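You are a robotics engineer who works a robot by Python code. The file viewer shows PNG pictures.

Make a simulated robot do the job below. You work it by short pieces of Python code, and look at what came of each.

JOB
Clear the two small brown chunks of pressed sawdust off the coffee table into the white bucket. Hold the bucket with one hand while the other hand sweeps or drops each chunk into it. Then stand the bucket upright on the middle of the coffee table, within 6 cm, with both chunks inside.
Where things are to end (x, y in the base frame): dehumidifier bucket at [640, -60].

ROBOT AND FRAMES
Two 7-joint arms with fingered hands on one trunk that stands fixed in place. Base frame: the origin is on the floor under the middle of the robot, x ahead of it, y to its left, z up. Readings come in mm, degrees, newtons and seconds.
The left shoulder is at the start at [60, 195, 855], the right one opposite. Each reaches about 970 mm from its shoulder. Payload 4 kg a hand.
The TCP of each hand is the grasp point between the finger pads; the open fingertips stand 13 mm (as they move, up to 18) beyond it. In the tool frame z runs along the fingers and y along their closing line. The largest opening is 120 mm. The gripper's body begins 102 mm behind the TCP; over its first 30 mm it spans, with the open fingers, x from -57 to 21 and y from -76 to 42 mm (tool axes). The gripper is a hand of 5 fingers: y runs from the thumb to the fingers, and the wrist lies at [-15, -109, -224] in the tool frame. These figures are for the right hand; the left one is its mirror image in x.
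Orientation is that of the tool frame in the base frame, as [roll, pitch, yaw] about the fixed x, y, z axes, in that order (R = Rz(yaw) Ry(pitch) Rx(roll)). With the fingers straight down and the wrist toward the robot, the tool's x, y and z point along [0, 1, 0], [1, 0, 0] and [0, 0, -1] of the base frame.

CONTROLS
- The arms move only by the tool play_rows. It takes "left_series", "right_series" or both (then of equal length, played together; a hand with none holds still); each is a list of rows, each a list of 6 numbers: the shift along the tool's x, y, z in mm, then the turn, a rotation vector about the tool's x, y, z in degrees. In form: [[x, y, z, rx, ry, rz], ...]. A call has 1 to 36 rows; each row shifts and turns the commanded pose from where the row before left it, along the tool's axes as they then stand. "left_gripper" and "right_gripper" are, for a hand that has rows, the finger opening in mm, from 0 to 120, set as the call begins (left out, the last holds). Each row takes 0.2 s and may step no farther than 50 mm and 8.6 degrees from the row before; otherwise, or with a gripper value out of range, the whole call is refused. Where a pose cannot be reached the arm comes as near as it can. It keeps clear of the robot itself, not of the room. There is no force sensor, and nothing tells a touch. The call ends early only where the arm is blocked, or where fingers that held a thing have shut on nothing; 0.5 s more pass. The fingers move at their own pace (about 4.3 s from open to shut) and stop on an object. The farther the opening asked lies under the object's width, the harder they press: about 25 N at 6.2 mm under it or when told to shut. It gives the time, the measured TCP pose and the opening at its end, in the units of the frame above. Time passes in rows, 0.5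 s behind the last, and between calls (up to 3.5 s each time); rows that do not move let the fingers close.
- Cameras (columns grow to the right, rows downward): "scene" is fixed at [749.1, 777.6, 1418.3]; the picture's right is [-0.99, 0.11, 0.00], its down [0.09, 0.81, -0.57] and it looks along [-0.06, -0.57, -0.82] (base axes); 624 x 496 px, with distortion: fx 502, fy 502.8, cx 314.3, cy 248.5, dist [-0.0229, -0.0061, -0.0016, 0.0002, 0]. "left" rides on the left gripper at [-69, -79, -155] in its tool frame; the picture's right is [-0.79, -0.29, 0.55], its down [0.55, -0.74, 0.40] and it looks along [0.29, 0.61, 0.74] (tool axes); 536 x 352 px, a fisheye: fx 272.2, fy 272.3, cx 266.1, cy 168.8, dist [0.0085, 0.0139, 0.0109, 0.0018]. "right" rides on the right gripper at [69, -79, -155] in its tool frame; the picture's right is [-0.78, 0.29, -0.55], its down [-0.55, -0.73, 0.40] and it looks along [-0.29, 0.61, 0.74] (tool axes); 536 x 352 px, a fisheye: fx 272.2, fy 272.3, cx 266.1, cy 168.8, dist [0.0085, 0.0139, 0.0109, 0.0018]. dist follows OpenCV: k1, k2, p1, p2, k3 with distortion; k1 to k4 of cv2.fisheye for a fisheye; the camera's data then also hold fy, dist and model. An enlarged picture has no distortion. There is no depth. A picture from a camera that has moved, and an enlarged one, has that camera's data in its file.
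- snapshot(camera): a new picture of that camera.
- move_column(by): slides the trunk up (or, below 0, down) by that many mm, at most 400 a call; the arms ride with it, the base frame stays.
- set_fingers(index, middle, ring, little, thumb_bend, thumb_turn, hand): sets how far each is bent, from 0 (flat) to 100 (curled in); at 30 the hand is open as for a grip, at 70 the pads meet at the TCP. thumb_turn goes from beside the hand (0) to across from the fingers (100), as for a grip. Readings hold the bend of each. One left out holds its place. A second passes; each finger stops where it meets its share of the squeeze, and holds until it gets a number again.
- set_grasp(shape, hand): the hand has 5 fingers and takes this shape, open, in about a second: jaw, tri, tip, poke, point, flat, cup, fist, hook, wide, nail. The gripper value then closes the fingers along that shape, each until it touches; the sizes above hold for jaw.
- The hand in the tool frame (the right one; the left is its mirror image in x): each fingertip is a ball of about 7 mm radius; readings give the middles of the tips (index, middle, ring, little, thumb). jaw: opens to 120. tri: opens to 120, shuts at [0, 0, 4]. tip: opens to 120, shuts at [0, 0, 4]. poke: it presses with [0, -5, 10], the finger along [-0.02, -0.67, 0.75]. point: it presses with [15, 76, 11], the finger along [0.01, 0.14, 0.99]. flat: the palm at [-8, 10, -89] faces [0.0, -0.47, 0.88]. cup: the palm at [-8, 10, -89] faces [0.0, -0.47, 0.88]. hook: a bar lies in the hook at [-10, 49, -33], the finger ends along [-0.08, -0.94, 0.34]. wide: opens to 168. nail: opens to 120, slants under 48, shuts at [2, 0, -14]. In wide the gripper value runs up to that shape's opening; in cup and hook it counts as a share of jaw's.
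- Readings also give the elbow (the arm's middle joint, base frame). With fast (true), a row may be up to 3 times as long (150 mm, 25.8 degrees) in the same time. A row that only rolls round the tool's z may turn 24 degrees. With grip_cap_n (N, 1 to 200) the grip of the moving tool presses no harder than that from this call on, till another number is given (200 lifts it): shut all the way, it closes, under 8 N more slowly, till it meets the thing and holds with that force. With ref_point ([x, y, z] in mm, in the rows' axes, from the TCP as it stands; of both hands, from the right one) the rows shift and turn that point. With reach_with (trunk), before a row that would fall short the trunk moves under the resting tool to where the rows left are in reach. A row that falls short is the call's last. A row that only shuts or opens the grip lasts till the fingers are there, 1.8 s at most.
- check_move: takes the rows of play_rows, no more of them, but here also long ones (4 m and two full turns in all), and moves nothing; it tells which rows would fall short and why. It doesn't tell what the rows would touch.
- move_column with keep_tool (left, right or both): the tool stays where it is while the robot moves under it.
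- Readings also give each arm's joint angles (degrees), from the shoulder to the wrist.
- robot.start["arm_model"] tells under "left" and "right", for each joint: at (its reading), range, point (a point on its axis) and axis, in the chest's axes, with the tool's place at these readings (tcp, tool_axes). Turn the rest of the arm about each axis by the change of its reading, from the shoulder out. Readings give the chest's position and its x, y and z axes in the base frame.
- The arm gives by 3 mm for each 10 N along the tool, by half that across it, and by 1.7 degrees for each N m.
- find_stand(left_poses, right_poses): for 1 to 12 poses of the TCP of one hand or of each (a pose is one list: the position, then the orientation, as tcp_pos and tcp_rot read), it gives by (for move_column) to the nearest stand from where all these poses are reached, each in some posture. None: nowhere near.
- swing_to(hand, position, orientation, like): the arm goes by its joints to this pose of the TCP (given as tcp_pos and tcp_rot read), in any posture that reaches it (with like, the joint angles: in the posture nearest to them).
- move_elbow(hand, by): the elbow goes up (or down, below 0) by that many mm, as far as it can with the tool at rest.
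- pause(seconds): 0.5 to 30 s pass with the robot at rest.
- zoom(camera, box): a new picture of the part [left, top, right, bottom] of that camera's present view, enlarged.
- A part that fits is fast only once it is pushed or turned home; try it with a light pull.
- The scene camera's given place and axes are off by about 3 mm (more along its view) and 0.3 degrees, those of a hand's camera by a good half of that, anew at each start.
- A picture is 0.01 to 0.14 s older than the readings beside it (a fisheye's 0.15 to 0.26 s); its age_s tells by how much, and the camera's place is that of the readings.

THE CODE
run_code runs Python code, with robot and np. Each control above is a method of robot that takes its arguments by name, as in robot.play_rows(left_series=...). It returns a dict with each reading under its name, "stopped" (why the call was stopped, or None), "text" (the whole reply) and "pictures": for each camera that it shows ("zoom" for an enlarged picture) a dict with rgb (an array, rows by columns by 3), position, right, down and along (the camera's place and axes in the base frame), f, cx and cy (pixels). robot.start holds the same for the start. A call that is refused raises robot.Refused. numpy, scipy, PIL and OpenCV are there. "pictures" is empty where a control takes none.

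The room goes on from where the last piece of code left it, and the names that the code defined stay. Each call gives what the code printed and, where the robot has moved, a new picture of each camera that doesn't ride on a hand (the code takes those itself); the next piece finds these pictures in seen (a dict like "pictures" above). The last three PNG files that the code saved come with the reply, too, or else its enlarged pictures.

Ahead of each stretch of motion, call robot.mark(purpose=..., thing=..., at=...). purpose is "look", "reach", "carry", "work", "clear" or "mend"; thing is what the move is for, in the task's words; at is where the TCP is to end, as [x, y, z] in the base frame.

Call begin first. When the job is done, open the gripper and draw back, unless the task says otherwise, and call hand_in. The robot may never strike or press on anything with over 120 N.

Request:
begin()

```text
The code runs in /workdir/runs/start0.
time: 0.0
left_tcp_pos: [601.4, 310.4, 792.0]
left_tcp_rot: [-179.9, 0.0, 89.9]
left_grip_width: 119.8
left_shape: jaw
left_bend: [30.0, 30.0, 30.0, 30.0, 30.0, 97.0]
left_fingertips: [[-5.5, 66.8, 5.1], [11.0, 66.9, 4.9], [28.1, 68.1, -0.5], [43.3, 69.0, -18.6], [-0.2, -67.3, 1.6]]
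left_joint angles: [-35.1, 16.5, -41.7, 111.3, -13.2, 17.8, 2.8]
left_elbow: [178.2, 258.2, 1180.1]
right_tcp_pos: [654.4, -173.0, 741.4]
right_tcp_rot: [-179.8, 0.0, 90.0]
right_grip_width: 119.5
right_shape: jaw
right_bend: [30.0, 30.0, 30.0, 30.0, 30.0, 97.0]
right_fingertips: [[6.5, 67.8, 5.2], [-11.5, 66.1, 4.6], [-27.5, 66.9, 0.1], [-42.8, 69.0, -18.1], [-0.4, -66.6, 1.8]]
right_joint angles: [-47.1, 38.2, -46.2, 103.7, 4.6, 13.7, 5.1]
right_elbow: [240.6, -136.3, 1151.3]
trunk travel left (down, up): [-277.0, 313.0]
chest position: [1.9, 0.0, 858.5]
chest axes: [[1.0, -0.0004, -0.002], [0.0004, 1.0, -0.0005], [0.002, 0.0005, 1.0]]
at 0 s; pictures: scene
```

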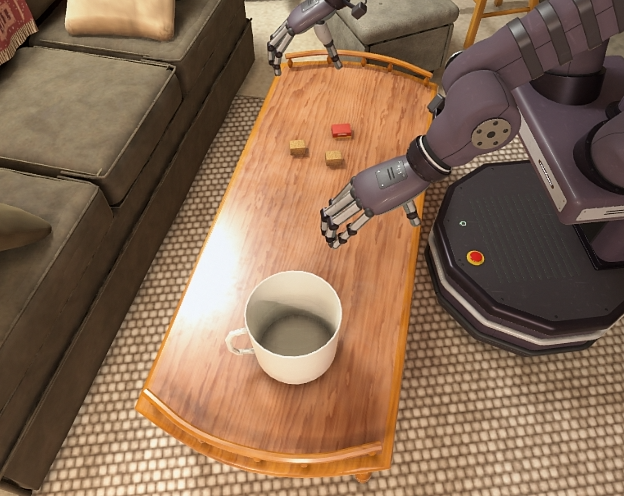

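```python
import json
print({k:v for k,v in robot.start.items() if k not in('pictures',)})
from PIL import Image
def save(p,n): Image.fromarray(np.asarray(p['rgb']).astype('uint8')).save(n)
z1=robot.zoom(camera='scene',box=[210,255,360,395])
z2=robot.zoom(camera='scene',box=[270,105,374,188])
print(z1['text']); print({k:v for k,v in z1['pictures']['zoom'].items() if k!='rgb'}, z1['pictures']['zoom']['rgb'].shape)
print({k:v for k,v in robot.start['pictures']['scene'].items() if k!='rgb'})
```

```text
{'stopped': None, 'text': 'time: 0.0\nleft_tcp_pos: [601.4, 310.4, 792.0]\nleft_tcp_rot: [-179.9, 0.0, 89.9]\nleft_grip_width: 119.8\nleft_shape: jaw\nleft_bend: [30.0, 30.0, 30.0, 30.0, 30.0, 97.0]\nleft_fingertips: [[-5.5, 66.8, 5.1], [11.0, 66.9, 4.9], [28.1, 68.1, -0.5], [43.3, 69.0, -18.6], [-0.2, -67.3, 1.6]]\nleft_joint angles: [-35.1, 16.5, -41.7, 111.3, -13.2, 17.8, 2.8]\nleft_elbow: [178.2, 258.2, 1180.1]\nright_tcp_pos: [654.4, -173.0, 741.4]\nright_tcp_rot: [-179.8, 0.0, 90.0]\nright_grip_width: 119.5\nright_shape: jaw\nright_bend: [30.0, 30.0, 30.0, 30.0, 30.0, 97.0]\nright_fingertips: [[6.5, 67.8, 5.2], [-11.5, 66.1, 4.6], [-27.5, 66.9, 0.1], [-42.8, 69.0, -18.1], [-0.4, -66.6, 1.8]]\nright_joint angles: [-47.1, 38.2, -46.2, 103.7, 4.6, 13.7, 5.1]\nright_elbow: [240.6, -136.3, 1151.3]\ntrunk travel left (down, up): [-277.0, 313.0]\nchest position: [1.9, 0.0, 858.5]\nchest axes: [[1.0, -0.0004, -0.002], [0.0004, 1.0, -0.0005], [0.002, 0.0005, 1.0]]', 'time': 0.0, 'left_tcp_pos': [601.4, 310.4, 792.0], 'left_tcp_rot': [-179.9, 0.0, 89.9], 'left_grip_width': 119.8, 'left_shape': 'jaw', 'left_bend': [30.0, 30.0, 30.0, 30.0, 30.0, 97.0], 'left_fingertips': [[-5.5, 66.8, 5.1], [11.0, 66.9, 4.9], [28.1, 68.1, -0.5], [43.3, 69.0, -18.6], [-0.2, -67.3, 1.6]], 'left_joint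 angles': [-35.1, 16.5, -41.7, 111.3, -13.2, 17.8, 2.8], 'left_elbow': [178.2, 258.2, 1180.1], 'right_tcp_pos': [654.4, -173.0, 741.4], 'right_tcp_rot': [-179.8, 0.0, 90.0], 'right_grip_width': 119.5, 'right_shape': 'jaw', 'right_bend': [30.0, 30.0, 30.0, 30.0, 30.0, 97.0], 'right_fingertips': [[6.5, 67.8, 5.2], [-11.5, 66.1, 4.6], [-27.5, 66.9, 0.1], [-42.8, 69.0, -18.1], [-0.4, -66.6, 1.8]], 'right_joint angles': [-47.1, 38.2, -46.2, 103.7, 4.6, 13.7, 5.1], 'right_elbow': [240.6, -136.3, 1151.3], 'trunk travel left (down, up)': [-277.0, 313.0], 'chest position': [1.9, 0.0, 858.5], 'chest axes': [[1.0, -0.0004, -0.002], [0.0004, 1.0, -0.0005], [0.002, 0.0005, 1.0]], 'arm_model': {'left': {'at': [-35.09, 16.5, -41.68, 111.34, -13.22, 17.78, 2.85], 'range': [[-129.0, 129.0], [-84.0, 118.0], [-147.0, 147.0], [2.0, 147.0], [-164.0, 164.0], [-115.0, 115.0], [-172.0, 172.0]], 'point': [[58.6, 137.3, -160.6], [58.3, 194.2, -4.5], [82.7, 212.7, 96.7], [176.0, 257.8, 323.6], [290.0, 262.9, 288.8], [489.4, 324.0, 152.6], [531.7, 324.0, 96.8]], 'axis': [[-0.0019, 0.3425, 0.9395], [0.5754, 0.7688, -0.2791], [-0.2305, -0.175, -0.9572], [-0.0921, 0.9832, -0.1575], [-0.8184, 0.0154, 0.5745], [0.0401, 0.9987, 0.0303], [-0.6043, 0.0001, 0.7968]], 'slides': [False, False, False, False, False, False, False], 'tcp': [598.7, 309.0, -70.7], 'tool_axes': [[0.0005, 1.0, 0.0003], [1.0, -0.0005, 0.0031], [0.0031, 0.0003, -1.0]]}, 'right': {'at': [-47.14, 38.22, -46.24, 103.69, 4.62, 13.71, 5.11], 'range': [[-129.0, 129.0], [-84.0, 118.0], [-147.0, 147.0], [2.0, 147.0], [-164.0, 164.0], [-115.0, 115.0], [-172.0, 172.0]], 'point': [[58.6, -138.0, -160.8], [58.3, -195.0, -4.7], [102.6, -178.5, 89.9], [239.8, -137.8, 294.2], [350.9, -129.2, 251.6], [541.9, -188.7, 103.2], [584.2, -188.7, 47.4]], 'axis':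 [[0.0019, 0.3433, -0.9392], [-0.7335, 0.6389, 0.2321], [0.419, 0.1561, 0.8945], [-0.1208, 0.9859, -0.1155], [0.7752, 0.021, -0.6314], [-0.0704, 0.9961, -0.0533], [0.6043, 0.0001, -0.7968]], 'slides': [False, False, False, False, False, False, False], 'tcp': [651.3, -173.7, -120.2], 'tool_axes': [[0.0005, 1.0, 0.0004], [1.0, -0.0005, 0.0031], [0.0031, 0.0004, -1.0]]}}}
3.54 times; it has an f, cx and cy of its own
{'position': array([ 749.1,  777.6, 1418.3]), 'right': array([-0.9937,  0.1117,  0.    ]), 'down': array([ 0.0916,  0.8146, -0.5728]), 'along': array([-0.064 , -0.5692, -0.8197]), 'f': 1775.1, 'cx': 416.0, 'cy': -23.0, 'age_s': 0.075} (497, 624, 3)
{'position': array([ 749.1,  777.6, 1418.3]), 'right': array([-0.9937,  0.1117,  0.    ]), 'down': array([ 0.0916,  0.8146, -0.5728]), 'along': array([-0.064 , -0.5692, -0.8197]), 'f': 502.0, 'cx': 314.3, 'cy': 248.5, 'fy': 502.8, 'dist': array([-0.0229, -0.0061, -0.0016,  0.0002,  0.    ]), 'model': 'radial', 'age_s': 0.075}
at 0 s; pictures: 002_zoom.png, 003_zoom.png
```

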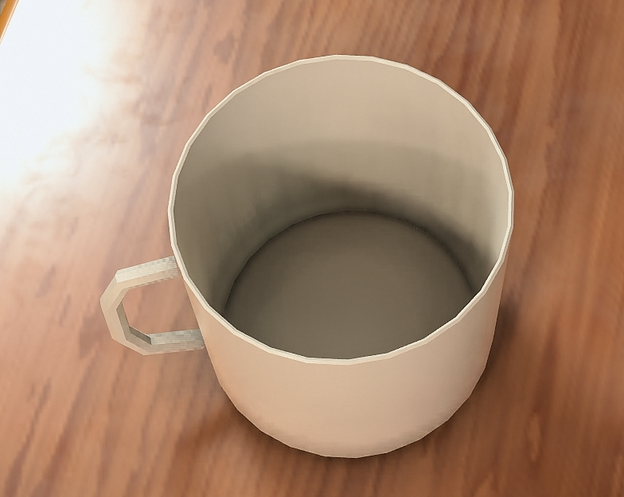

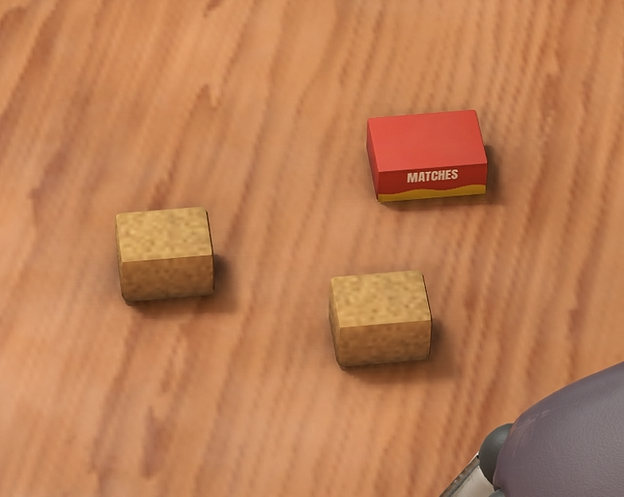

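```python
L0=robot.snapshot(camera='left')['pictures']['left']
R0=robot.snapshot(camera='right')['pictures']['right']
S0=robot.snapshot(camera='scene')['pictures']['scene']
def saveb(p,n,s=2):
    im=Image.fromarray(np.asarray(p['rgb']).astype('uint8')); im.resize((im.width*s,im.height*s),Image.LANCZOS).save(n)
saveb(L0,'l.png');saveb(R0,'r.png');saveb(S0,'s.png')
for p in (L0,R0): print({k:v for k,v in p.items() if k!='rgb'})
```

```text
{'position': array([522.4, 238.9, 944.1]), 'right': array([-0.2915, -0.785 , -0.5466]), 'down': array([-0.7355,  0.5493, -0.3966]), 'along': array([ 0.6117,  0.2864, -0.7375]), 'f': 272.2, 'cx': 266.1, 'cy': 168.8, 'fy': 272.3, 'dist': array([0.0085, 0.0139, 0.0109, 0.0018]), 'model': 'fisheye', 'age_s': 0.219}
{'position': array([ 574.1, -101.7,  898.7]), 'right': array([ 0.2908, -0.7843,  0.548 ]), 'down': array([-0.7347, -0.5499, -0.3973]), 'along': array([ 0.6129, -0.287 , -0.7362]), 'f': 272.2, 'cx': 266.1, 'cy': 168.8, 'fy': 272.3, 'dist': array([0.0085, 0.0139, 0.0109, 0.0018]), 'model': 'fisheye', 'age_s': 0.178}
at 0 s; pictures: l.png, r.png, s.png
```

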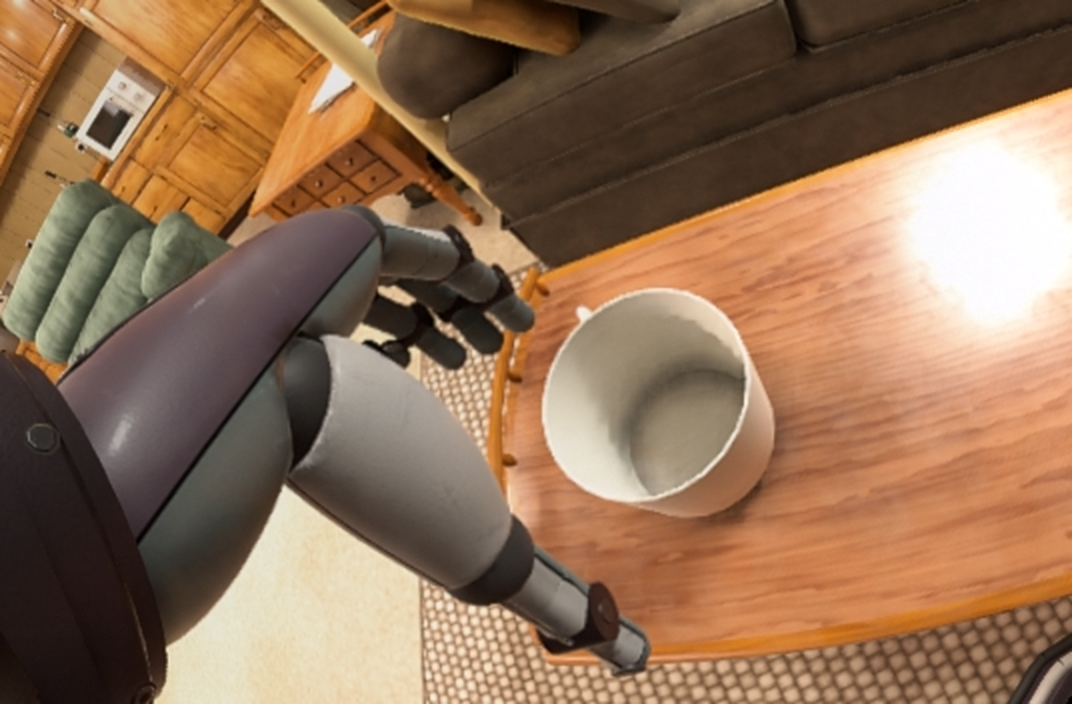

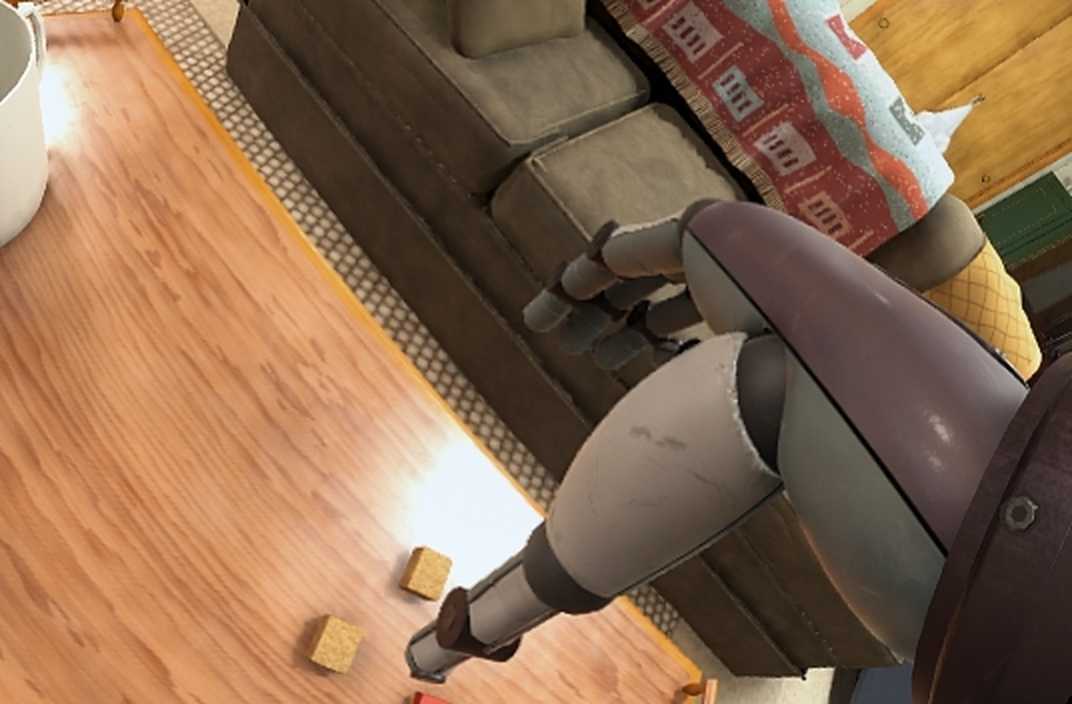

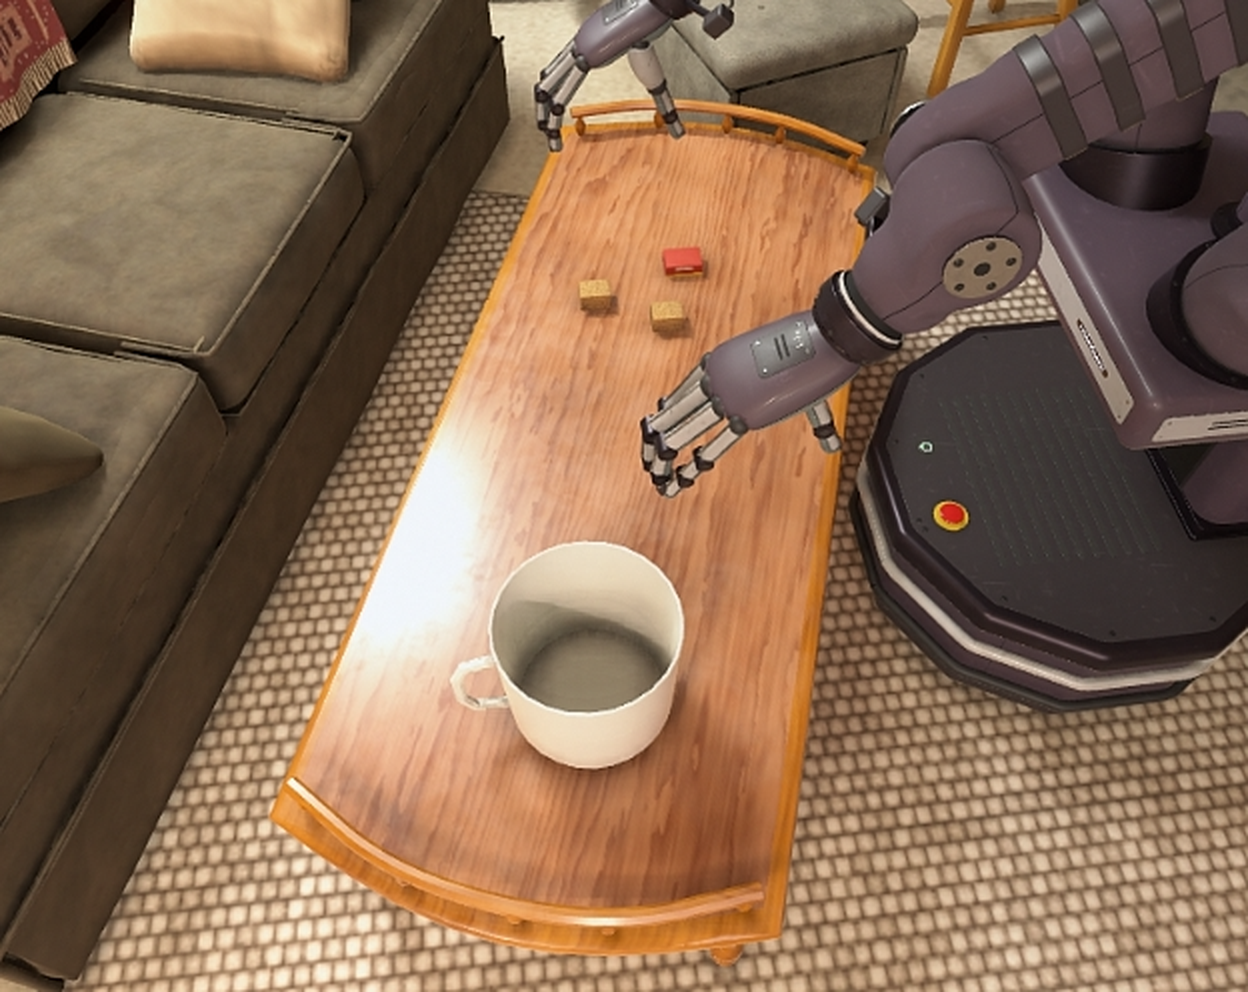

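```python
import cv2
from scipy.spatial.transform import Rotation as Rot
from scipy.optimize import least_squares
def ray(p,u,v):
    f=p['f'];fy=p.get('fy',f)
    K=np.array([[f,0,p['cx']],[0,fy,p['cy']],[0,0,1.]])
    pt=np.array([[[u,v]]],float)
    m=p.get('model')
    if m=='fisheye': x,y=cv2.fisheye.undistortPoints(pt,K,np.array(p['dist']))[0,0]
    elif m: x,y=cv2.undistortPoints(pt,K,np.array(p['dist']))[0,0]
    else: x,y=(u-p['cx'])/f,(v-p['cy'])/fy
    d=x*np.array(p['right'])+y*np.array(p['down'])+np.array(p['along'])
    return np.array(p['position'],float),d/np.linalg.norm(d)
def proj(p,P):
    P=np.atleast_2d(np.array(P,float))-p['position']
    M=np.array([p['right'],p['down'],p['along']])
    C=P@np.linalg.inv(M)
    f=p['f'];fy=p.get('fy',f)
    K=np.array([[f,0,p['cx']],[0,fy,p['cy']],[0,0,1.]])
    m=p.get('model')
    if m=='fisheye': return cv2.fisheye.projectPoints(C[None],np.zeros(3),np.zeros(3),K,np.array(p['dist']))[0].reshape(-1,2)
    return cv2.projectPoints(C,np.zeros(3),np.zeros(3),K,np.array(p['dist']) if m else None)[0].reshape(-1,2)
def tri(*obs):
    A=np.zeros((3,3));b=np.zeros(3);rs=[]
    for p,u,v in obs:
        o,d=ray(p,u,v);M=np.eye(3)-np.outer(d,d);A+=M;b+=M@o;rs.append((o,M))
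    X=np.linalg.solve(A,b)
    return X.round(1),[round(np.linalg.norm(M@(X-o)),1) for o,M in rs]
def onz(p,u,v,z):
    o,d=ray(p,u,v);return o+d*(z-o[2])/d[2]
Z1=z1['pictures']['zoom'];Z2=z2['pictures']['zoom']
ZR=robot.zoom(camera='right',box=[135,260,255,352])['pictures']['zoom']
ZL=robot.zoom(camera='left',box=[250,130,410,270])['pictures']['zoom']
print({k:v for k,v in ZR.items() if k!='rgb'},ZR['rgb'].shape)
print({k:v for k,v in ZL.items() if k!='rgb'},ZL['rgb'].shape)
```

```text
{'position': array([ 574.1, -101.7,  898.7]), 'right': array([ 0.2908, -0.7843,  0.548 ]), 'down': array([-0.7347, -0.5499, -0.3973]), 'along': array([ 0.6129, -0.287 , -0.7362]), 'f': 932.3, 'cx': 575.4, 'cy': -296.6, 'age_s': 0.178} (536, 536, 3)
{'position': array([522.4, 238.9, 944.1]), 'right': array([-0.2915, -0.785 , -0.5466]), 'down': array([-0.7355,  0.5493, -0.3966]), 'along': array([ 0.6117,  0.2864, -0.7375]), 'f': 796.0, 'cx': 49.1, 'cy': 159.6, 'age_s': 0.219} (536, 536, 3)
at 0 s; pictures: 007_zoom.png, 008_zoom.png
```

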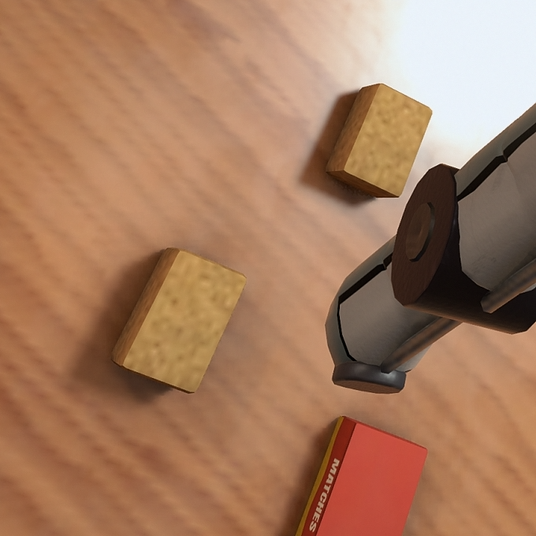

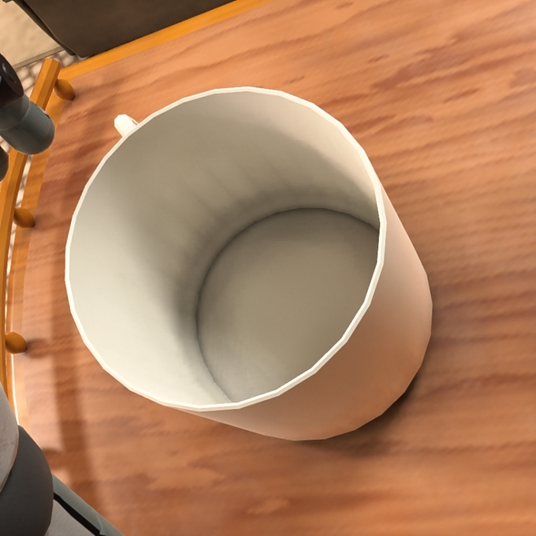

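```python
A=[((116,213),(433,109)),((206,207),(399,197)),((213,254),(342,170)),((120,261),(379,83))]
B=[((331,277),(246,276)),((422,271),(194,393)),((431,319),(122,365)),((338,326),(179,249))]
for n,c in (('A',A),('B',B)):
    ps=[]
    for a,b in c:
        X,e=tri((Z2,*a),(ZR,*b));ps.append(X);print(n,X,e)
    print(np.mean(ps,0))
print('match',tri((Z2,367,118),(ZR,427,449)),tri((Z2,378,172),(ZR,356,422)),tri((Z2,379,201),(ZR,340,417)))
print('A bottom',tri((Z2,124,301),(ZR,360,89)),tri((Z2,213,294),(ZR,326,172)))
print('B bottom',tri((Z2,341,366),(ZR,163,250)),tri((Z2,430,359),(ZR,112,358)))
rim1=[(340,55),(274,69),(220,101),(186,147),(169,210),(178,262),(207,313),(262,351),(340,365),(412,349),(470,310),(505,255),(514,195),(499,140),(462,96),(408,66)]
rim2=[(247,87),(190,96),(140,123),(100,165),(72,220),(65,270),(82,339),(130,390),(200,411),(270,396),(325,364),(367,308),(385,240),(378,180),(345,127),(300,98)]
def res(x):
    r=[]
    for p,pts in((Z1,rim1),(ZL,rim2)):
        for u,v in pts:
            P=onz(p,u,v,x[2]);r.append(np.hypot(P[0]-x[0],P[1]-x[1])-x[3])
    return r
s=least_squares(res,[720,350,600,85]);print(s.x,np.round(s.fun,1))
```

```text
A [ 697.9 -301.6  413.6] [np.float64(2.4), np.float64(2.4)]
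A [ 654.4 -301.4  413.4] [np.float64(2.4), np.float64(2.4)]
A [ 654.3 -267.9  414.6] [np.float64(2.5), np.float64(2.5)]
A [ 698.1 -268.8  413.2] [np.float64(3.1), np.float64(3.1)]
[ 676.175 -284.925  413.7  ]
B [ 600.7 -245.3  416.1] [np.float64(2.5), np.float64(2.5)]
B [ 557.4 -246.   415.1] [np.float64(2.4), np.float64(2.4)]
B [ 557.8 -213.3  416. ] [np.float64(2.5), np.float64(2.5)]
B [ 600.9 -213.1  416. ] [np.float64(3.1), np.float64(3.1)]
[ 579.2   -229.425  415.8  ]
match (array([ 567.8, -361. ,  408.8]), [np.float64(2.8), np.float64(2.8)]) (array([ 567.5, -322.9,  408. ]), [np.float64(2.7), np.float64(2.7)]) (array([ 566.6, -322.7,  389.3]), [np.float64(2.5), np.float64(2.5)])
A bottom (array([ 697.3, -269.1,  387. ]), [np.float64(2.9), np.float64(2.9)]) (array([ 654.7, -269.8,  386.8]), [np.float64(2.3), np.float64(2.3)])
B bottom (array([ 599.3, -212.6,  390.2]), [np.float64(2.8), np.float64(2.8)]) (array([ 557.3, -214.3,  388.8]), [np.float64(2.0), np.float64(2.0)])
[737.95872587 319.92473652 549.99676008  94.4449717 ] [ 1.2  1.2  1.9  0.7  0.6  0.2  1.4  1.  -0.1 -0.9 -0.9 -1.  -0.4  0.6
  0.5  0.5 -1.3 -1.1 -1.2 -1.5 -0.3  0.1  0.9  0.9  0.7 -0.6  0.3 -0.2
 -0.7 -0.6 -0.8 -1.3]
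at 0 s; pictures: none, as the robot has not moved
```

```python
def circ(c,r,z,n=72):
    t=np.linspace(0,2*np.pi,n,endpoint=False);return np.c_[c[0]+r*np.cos(t),c[1]+r*np.sin(t),np.full(n,z)]
def overlay(p,sets,name,s=2):
    im=cv2.resize(np.asarray(p['rgb']).astype('uint8'),None,fx=s,fy=s,interpolation=cv2.INTER_CUBIC)
    for P,col in sets:
        for u,v in proj(p,P):
            if abs(u)<5000 and abs(v)<5000: cv2.circle(im,(int((u+.5)*s),int((v+.5)*s)),2,col,-1)
    Image.fromarray(im).save(name)
c0=np.array([738,320.])
sets=[(circ(c0,94.4,550),(255,0,0)),(circ(c0,90,400),(0,255,0)),(circ(c0,80,392),(0,0,255))]
overlay(Z1,sets,'a.png');overlay(ZL,sets,'b.png')
def pose(r,h): return np.array(r[h+'_tcp_pos'],float),Rot.from_euler('xyz',r[h+'_tcp_rot'],degrees=True)
def tips(r,h):
    p,R=pose(r,h);return p+R.apply(r[h+'_fingertips'])
ZH=robot.zoom(camera='scene',box=[255,0,375,95])['pictures']['zoom']
overlay(ZH,[(tips(robot.start,'right'),(255,0,0))],'c.png')
print(robot.find_stand(left_poses=[[672,386,505,180,0,45],[574,6,505,180,0,45],[580,40,545,180,0,45]],right_poses=[[579,-229,402,180,0,90],[676,-285,402,180,0,90],[645,-30,540,180,0,135],[645,-30,640,180,0,135]])['text'])
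```

```text
by: -100.0
at 0 s; pictures: scene, a.png, b.png, c.png
```

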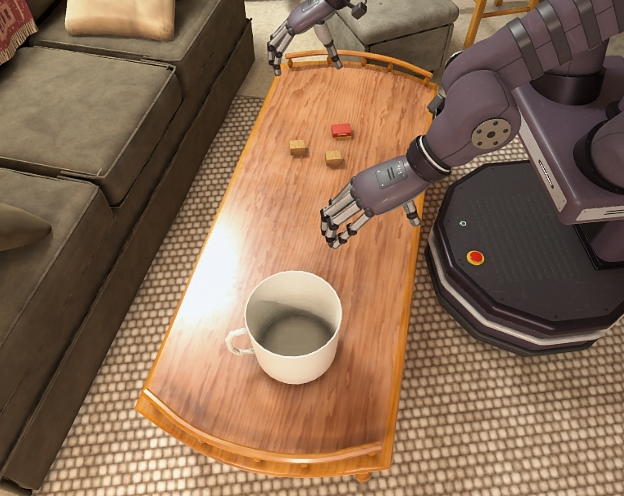

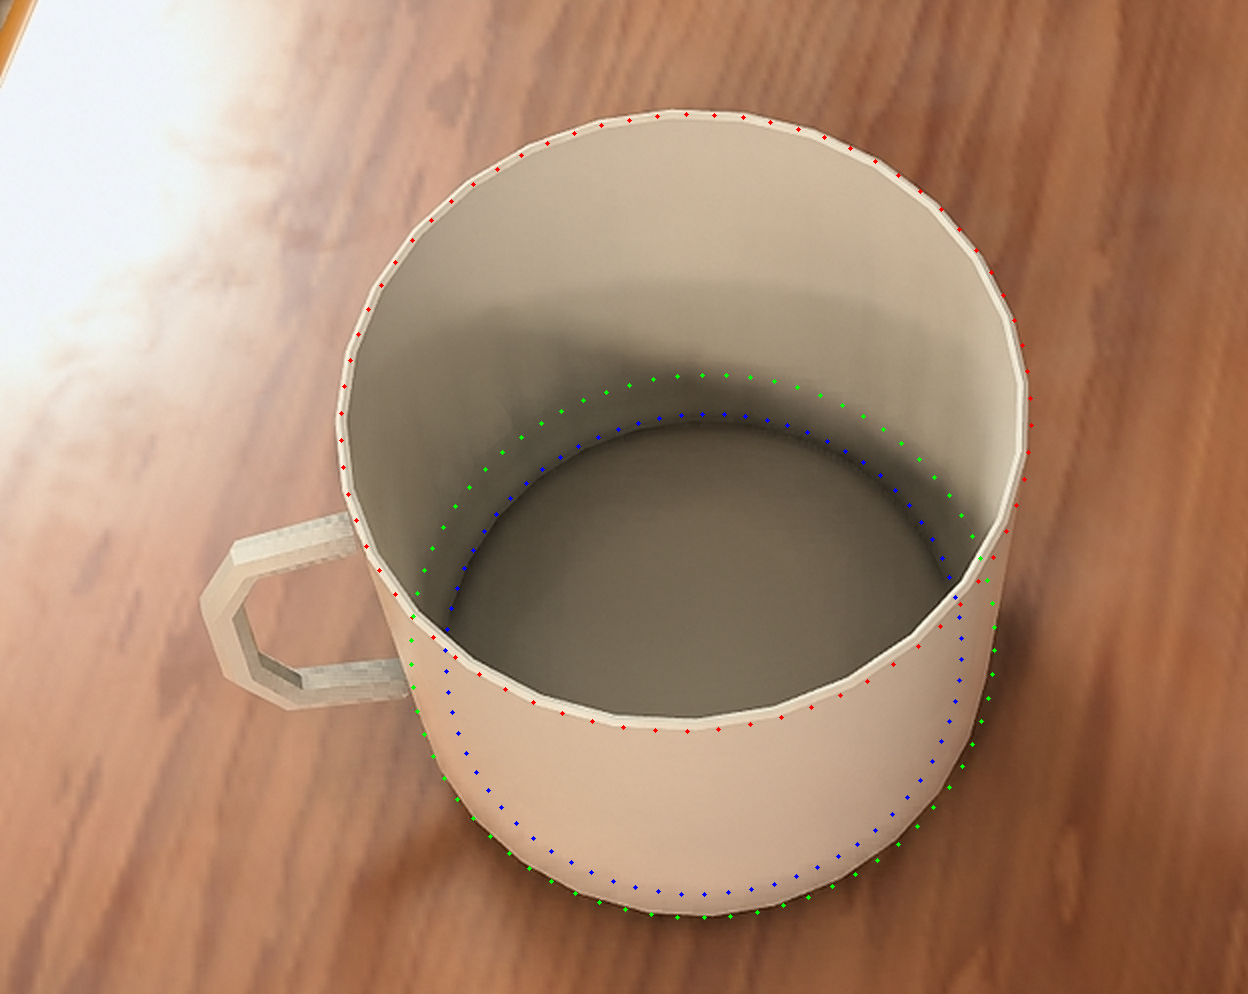

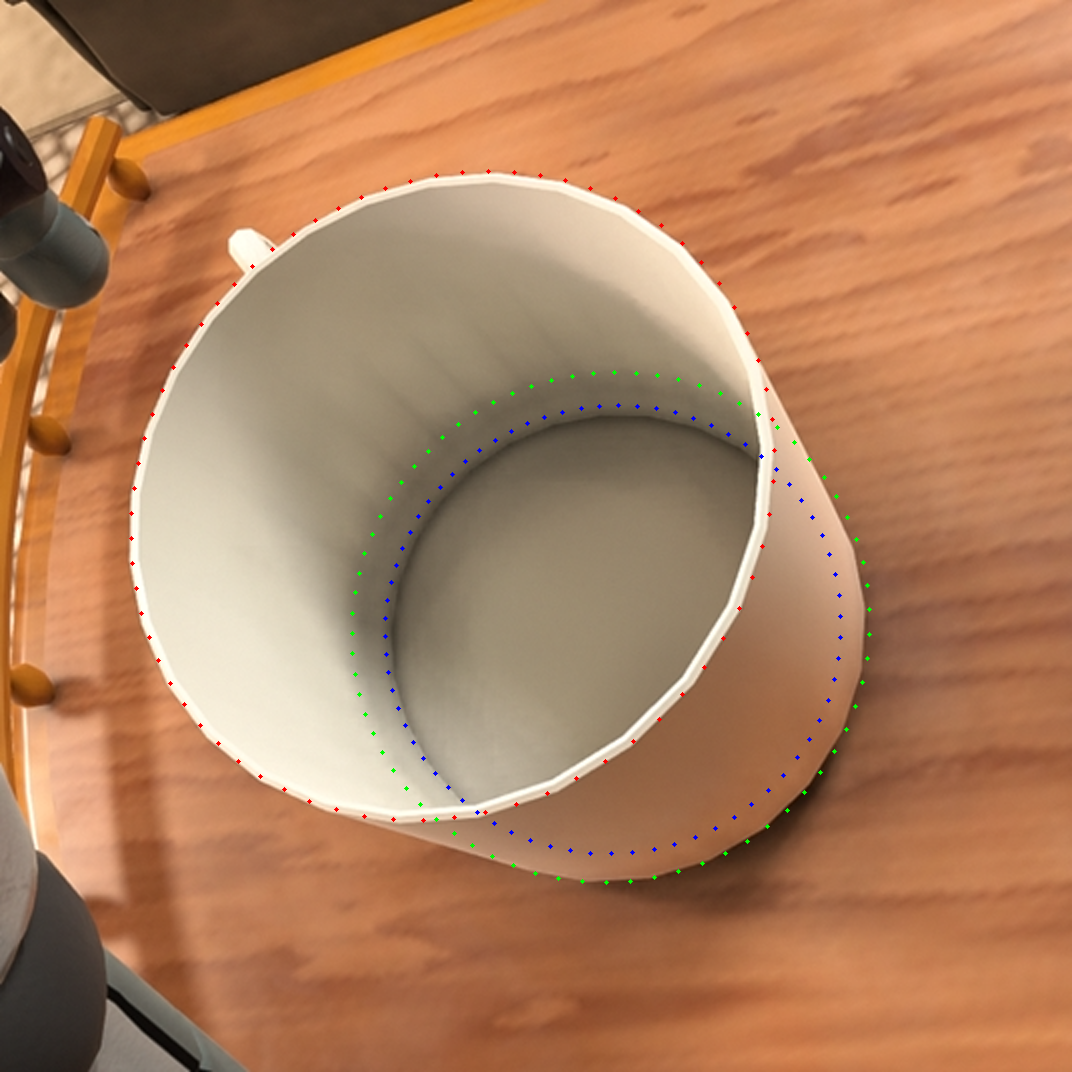

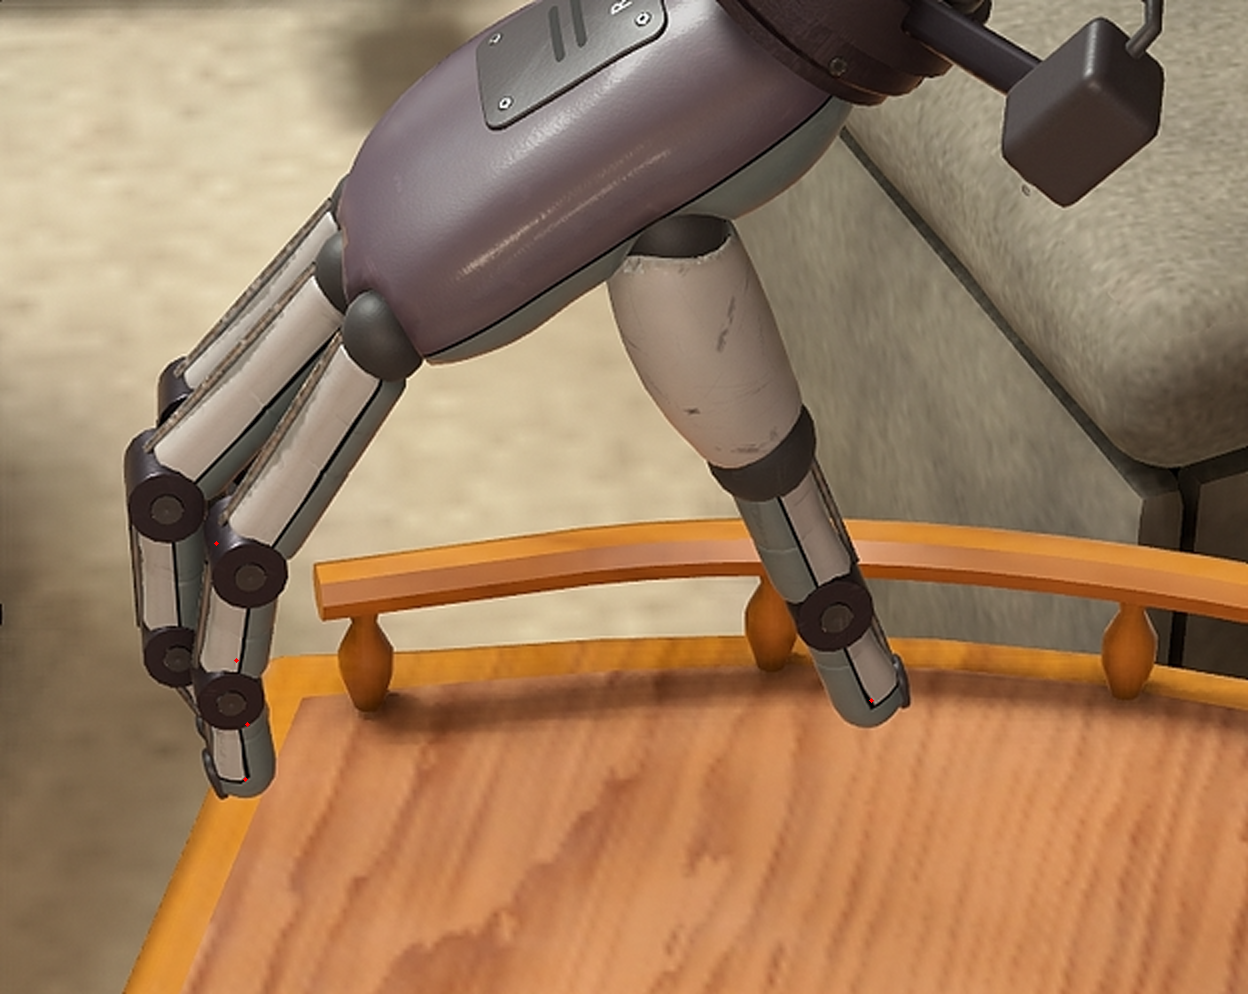

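```python
pR,RR=pose(robot.start,'right')
def ontool(p,u,v,x,pp=pR,R=RR):
    o,d=ray(p,u,v);o=R.inv().apply(o-pp);d=R.inv().apply(d);return (o+d*(x-o[0])/d[0]).round(1)
for n,u,v,x in [('mcp',380,335,12),('pip',250,575,17),('dip',230,700,14),('tip',243,768,6),('palm edge',435,363,14),('palm mid',530,330,14),('tb',680,235,0),('t2',765,460,0),('t3',835,618,8),('tt',868,695,0)]:
    print(n,ontool(ZH,u/2+1,v/2+4,x))
print(tri((ZH,380/2+1,335/2+4),(R0,690/2,235/2)))
def Rtool(head,tilt=0):
    # head: heading of tool y in the base xy plane; tilt: fingers' side raised
    return Rot.from_euler('z',head,degrees=True)*Rot.from_euler('y',-tilt,degrees=True)*Rot.from_euler('xyz',[180,0,90],degrees=True)
def eul(R): return list(R.as_euler('xyz',degrees=True).round(2))
print(Rtool(-45,18).as_matrix().round(2))
for hd in (-45,-60):
  RL=Rtool(hd,18);n=np.array([np.cos(np.radians(hd)),np.sin(np.radians(hd))])
  lp=[[*(c0-92*n),490,*eul(RL)],[*(np.array([640,-60])-92*n),490,*eul(RL)],[*(np.array([640,-20])-92*n),530,*eul(RL)]]
  print(hd,[robot.find_stand(left_poses=[[float(a) for a in q]])['text'] for q in lp])
for q in [[579,-229,402,180,0,90],[676,-285,402,180,0,90],[645,-30,540,180,0,135],[645,-30,640,180,0,135],[645,-30,540,180,0,120],[645,-30,640,180,0,120]]:
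    print(q,robot.find_stand(right_poses=[q])['text'])
```

```text
mcp [ 12.   35.  -95.3]
pip [ 17.   63.7 -48.1]
dip [ 14.   69.5 -17.4]
tip [ 6.  67.6  4.9]
palm edge [ 14.   24.6 -89.8]
palm mid [ 14.    5.8 -95.5]
tb [   0.   -25.4 -104.7]
t2 [  0.  -43.2 -54.7]
t3 [  8.  -57.5 -22.4]
tt [  0.  -66.5   2.4]
(array([ 689.1, -159.5,  834.3]), [np.float64(2.8), np.float64(2.8)])
[[ 0.71  0.67  0.22]
 [ 0.71 -0.67 -0.22]
 [ 0.    0.31 -0.95]]
-45 ['by: -100.0', 'by: 0.0', 'by: 0.0']
-60 ['by: -100.0', 'by: 0.0', 'by: 0.0']
[579, -229, 402, 180, 0, 90] by: 0.0
[676, -285, 402, 180, 0, 90] by: 0.0
[645, -30, 540, 180, 0, 135] by: 0.0
[645, -30, 640, 180, 0, 135] by: 0.0
[645, -30, 540, 180, 0, 120] by: 0.0
[645, -30, 640, 180, 0, 120] by: 0.0
at 0 s; pictures: scene
```

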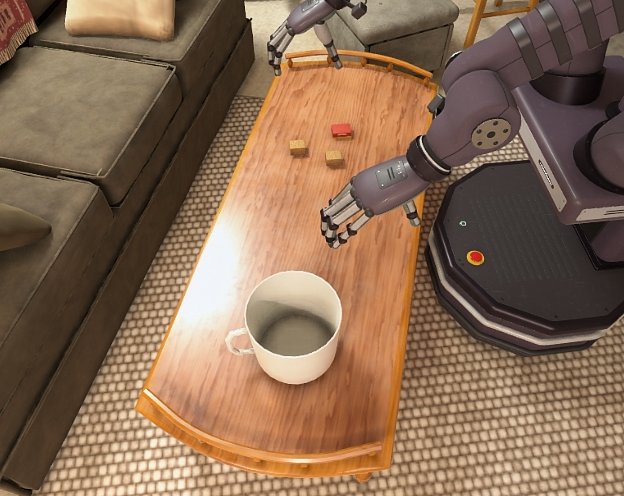

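```python
from scipy.spatial.transform import Slerp
from scipy.interpolate import BSpline
state=robot.start
def path(p0,R0,ctrl,R1,vmax=38,wmax=7,rot=(0,1),nmin=3,n=None):
    """smooth path: clamped B-spline over control points, eased speed"""
    P=np.array([p0]+list(ctrl),float);k=min(2,len(P)-1)
    t=np.r_[[0]*k,np.linspace(0,1,len(P)-k+1),[1]*k]
    D=BSpline(t,P,k)(np.linspace(0,1,600));s=np.r_[0,np.cumsum(np.linalg.norm(np.diff(D,axis=0),axis=1))]+np.arange(600)*1e-9
    sl=Slerp([0,1],Rot.concatenate([R0,R1]))
    for m in ([n] if n else range(nmin,37)):
        x=(np.arange(m)+.5)/m;v=np.sin(np.pi/2*np.clip(np.minimum(x,1-x)/.3,0,1));u=np.cumsum(v)/v.sum()
        ps=np.array([np.interp(u*s[-1],s,D[:,i]) for i in range(3)]).T
        Rs=sl(np.clip((u-rot[0])/(rot[1]-rot[0]),0,1))
        rows=[];p,R=P[0],R0
        for i in range(m):
            rows.append([float(a) for a in np.r_[R.inv().apply(ps[i]-p),(R.inv()*Rs[i]).as_rotvec(degrees=True)]]);p,R=ps[i],Rs[i]
        a=np.array(rows)
        if np.linalg.norm(a[:,:3],axis=1).max()<=vmax and np.linalg.norm(a[:,3:],axis=1).max()<=wmax: break
    path.last=(ps,Rs)
    return rows
def show(r,hs=('left','right')):
    global state;state=r
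    print('t',r['time'],'stopped',r['stopped'],'chest',r['chest position'])
    for h in hs: print(h,r[h+'_tcp_pos'],r[h+'_tcp_rot'],r[h+'_grip_width'],r[h+'_bend'],r[h+'_fingertips'],r[h+'_joint angles'],r[h+'_elbow'])
RLg=Rtool(-45,13);nL=np.array([1,-1])/2**.5
pre=[*(c0-92.5*nL),590]
robot.mark(purpose='reach',thing='white bucket',at=[float(a) for a in (*(c0-92*nL),483)])
show(robot.move_column(by=-100))
rows=path(*pose(state,'left'),[[pre[0],pre[1],650],pre],RLg,vmax=25,wmax=6)
print(len(rows),robot.check_move(left_series=rows+[[float(a) for a in RLg.inv().apply([0,0,-110])]+[0,0,0]])['text'])
```

```text
t 1.8 stopped None chest [1.2, 2.1, 758.6]
left [602.2, 309.3, 691.9] [-179.9, 0.1, 89.9] 119.8 [30.0, 30.0, 30.0, 30.0, 30.0, 97.0] [[-5.5, 66.8, 5.1], [11.0, 66.9, 4.9], [28.1, 68.1, -0.5], [43.3, 69.0, -18.6], [-0.2, -67.3, 1.6]] [-35.1, 16.4, -41.6, 111.3, -13.2, 18.0, 2.8] [177.7, 260.3, 1083.1]
right [655.7, -172.5, 642.7] [-179.8, 0.0, 90.1] 119.5 [30.0, 30.0, 30.0, 30.0, 30.0, 97.0] [[6.5, 67.8, 5.2], [-11.5, 66.1, 4.6], [-27.5, 66.9, 0.1], [-42.8, 69.0, -18.1], [-0.4, -66.6, 1.8]] [-47.1, 38.2, -46.2, 103.6, 4.3, 13.9, 5.4] [243.5, -136.4, 1052.5]
10 every row is in reach
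left fingertips at the last pose, as now bent (base frame): [[714.0, 335.0, 489.0], [726.0, 347.0, 489.0], [738.0, 359.0, 494.0], [747.0, 372.0, 512.0], [626.0, 432.0, 462.0]]
at 2 s; pictures: scene
```

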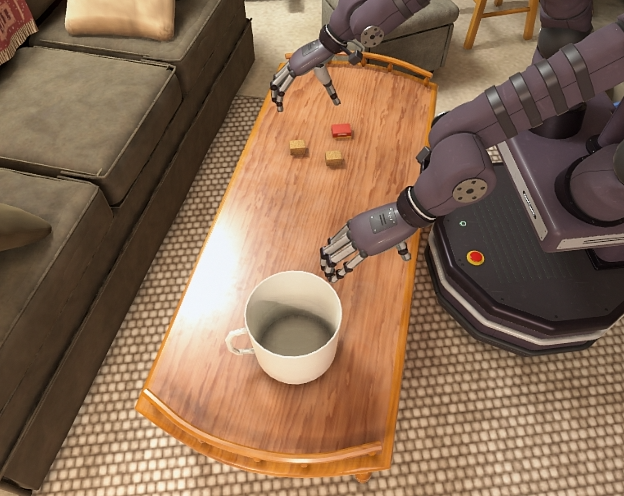

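```python
r=robot.play_rows(left_series=rows,left_gripper=56);show(r)
L1=robot.snapshot(camera='left')['pictures']['left']
R1=robot.snapshot(camera='right')['pictures']['right']
overlay(L1,[(circ(c0,94.4,550),(255,0,0)),(tips(r,'left'),(0,255,0))],'a.png')
Z3=robot.zoom(camera='scene',box=[210,230,430,400])['pictures']['zoom']
overlay(Z3,[(circ(c0,94.4,550),(255,0,0)),(tips(r,'left'),(0,255,0))],'b.png')
saveb(R1,'c.png')
```

```text
t 4.8 stopped None chest [1.4, 2.5, 758.6]
left [672.1, 386.7, 588.7] [167.0, 0.1, 44.9] 55.7 [52.0, 51.0, 51.0, 51.0, 52.0, 100.0] [[-5.8, 35.3, 4.3], [11.9, 35.9, 4.6], [27.5, 36.2, 0.2], [41.8, 37.9, -15.2], [0.4, -35.7, 4.0]] [34.5, 38.6, 17.3, 73.1, 24.8, 47.1, -87.9] [267.9, 403.1, 945.0]
right [652.9, -172.7, 641.3] [-179.8, 0.1, 90.0] 119.5 [30.0, 30.0, 30.0, 30.0, 30.0, 97.0] [[6.5, 67.8, 5.2], [-11.5, 66.1, 4.6], [-27.5, 66.9, 0.1], [-42.8, 69.0, -18.1], [-0.4, -66.6, 1.8]] [-47.1, 38.2, -46.2, 103.6, 4.4, 13.8, 5.4] [243.5, -136.4, 1052.5]
at 5 s; pictures: scene, a.png, b.png, c.png
```

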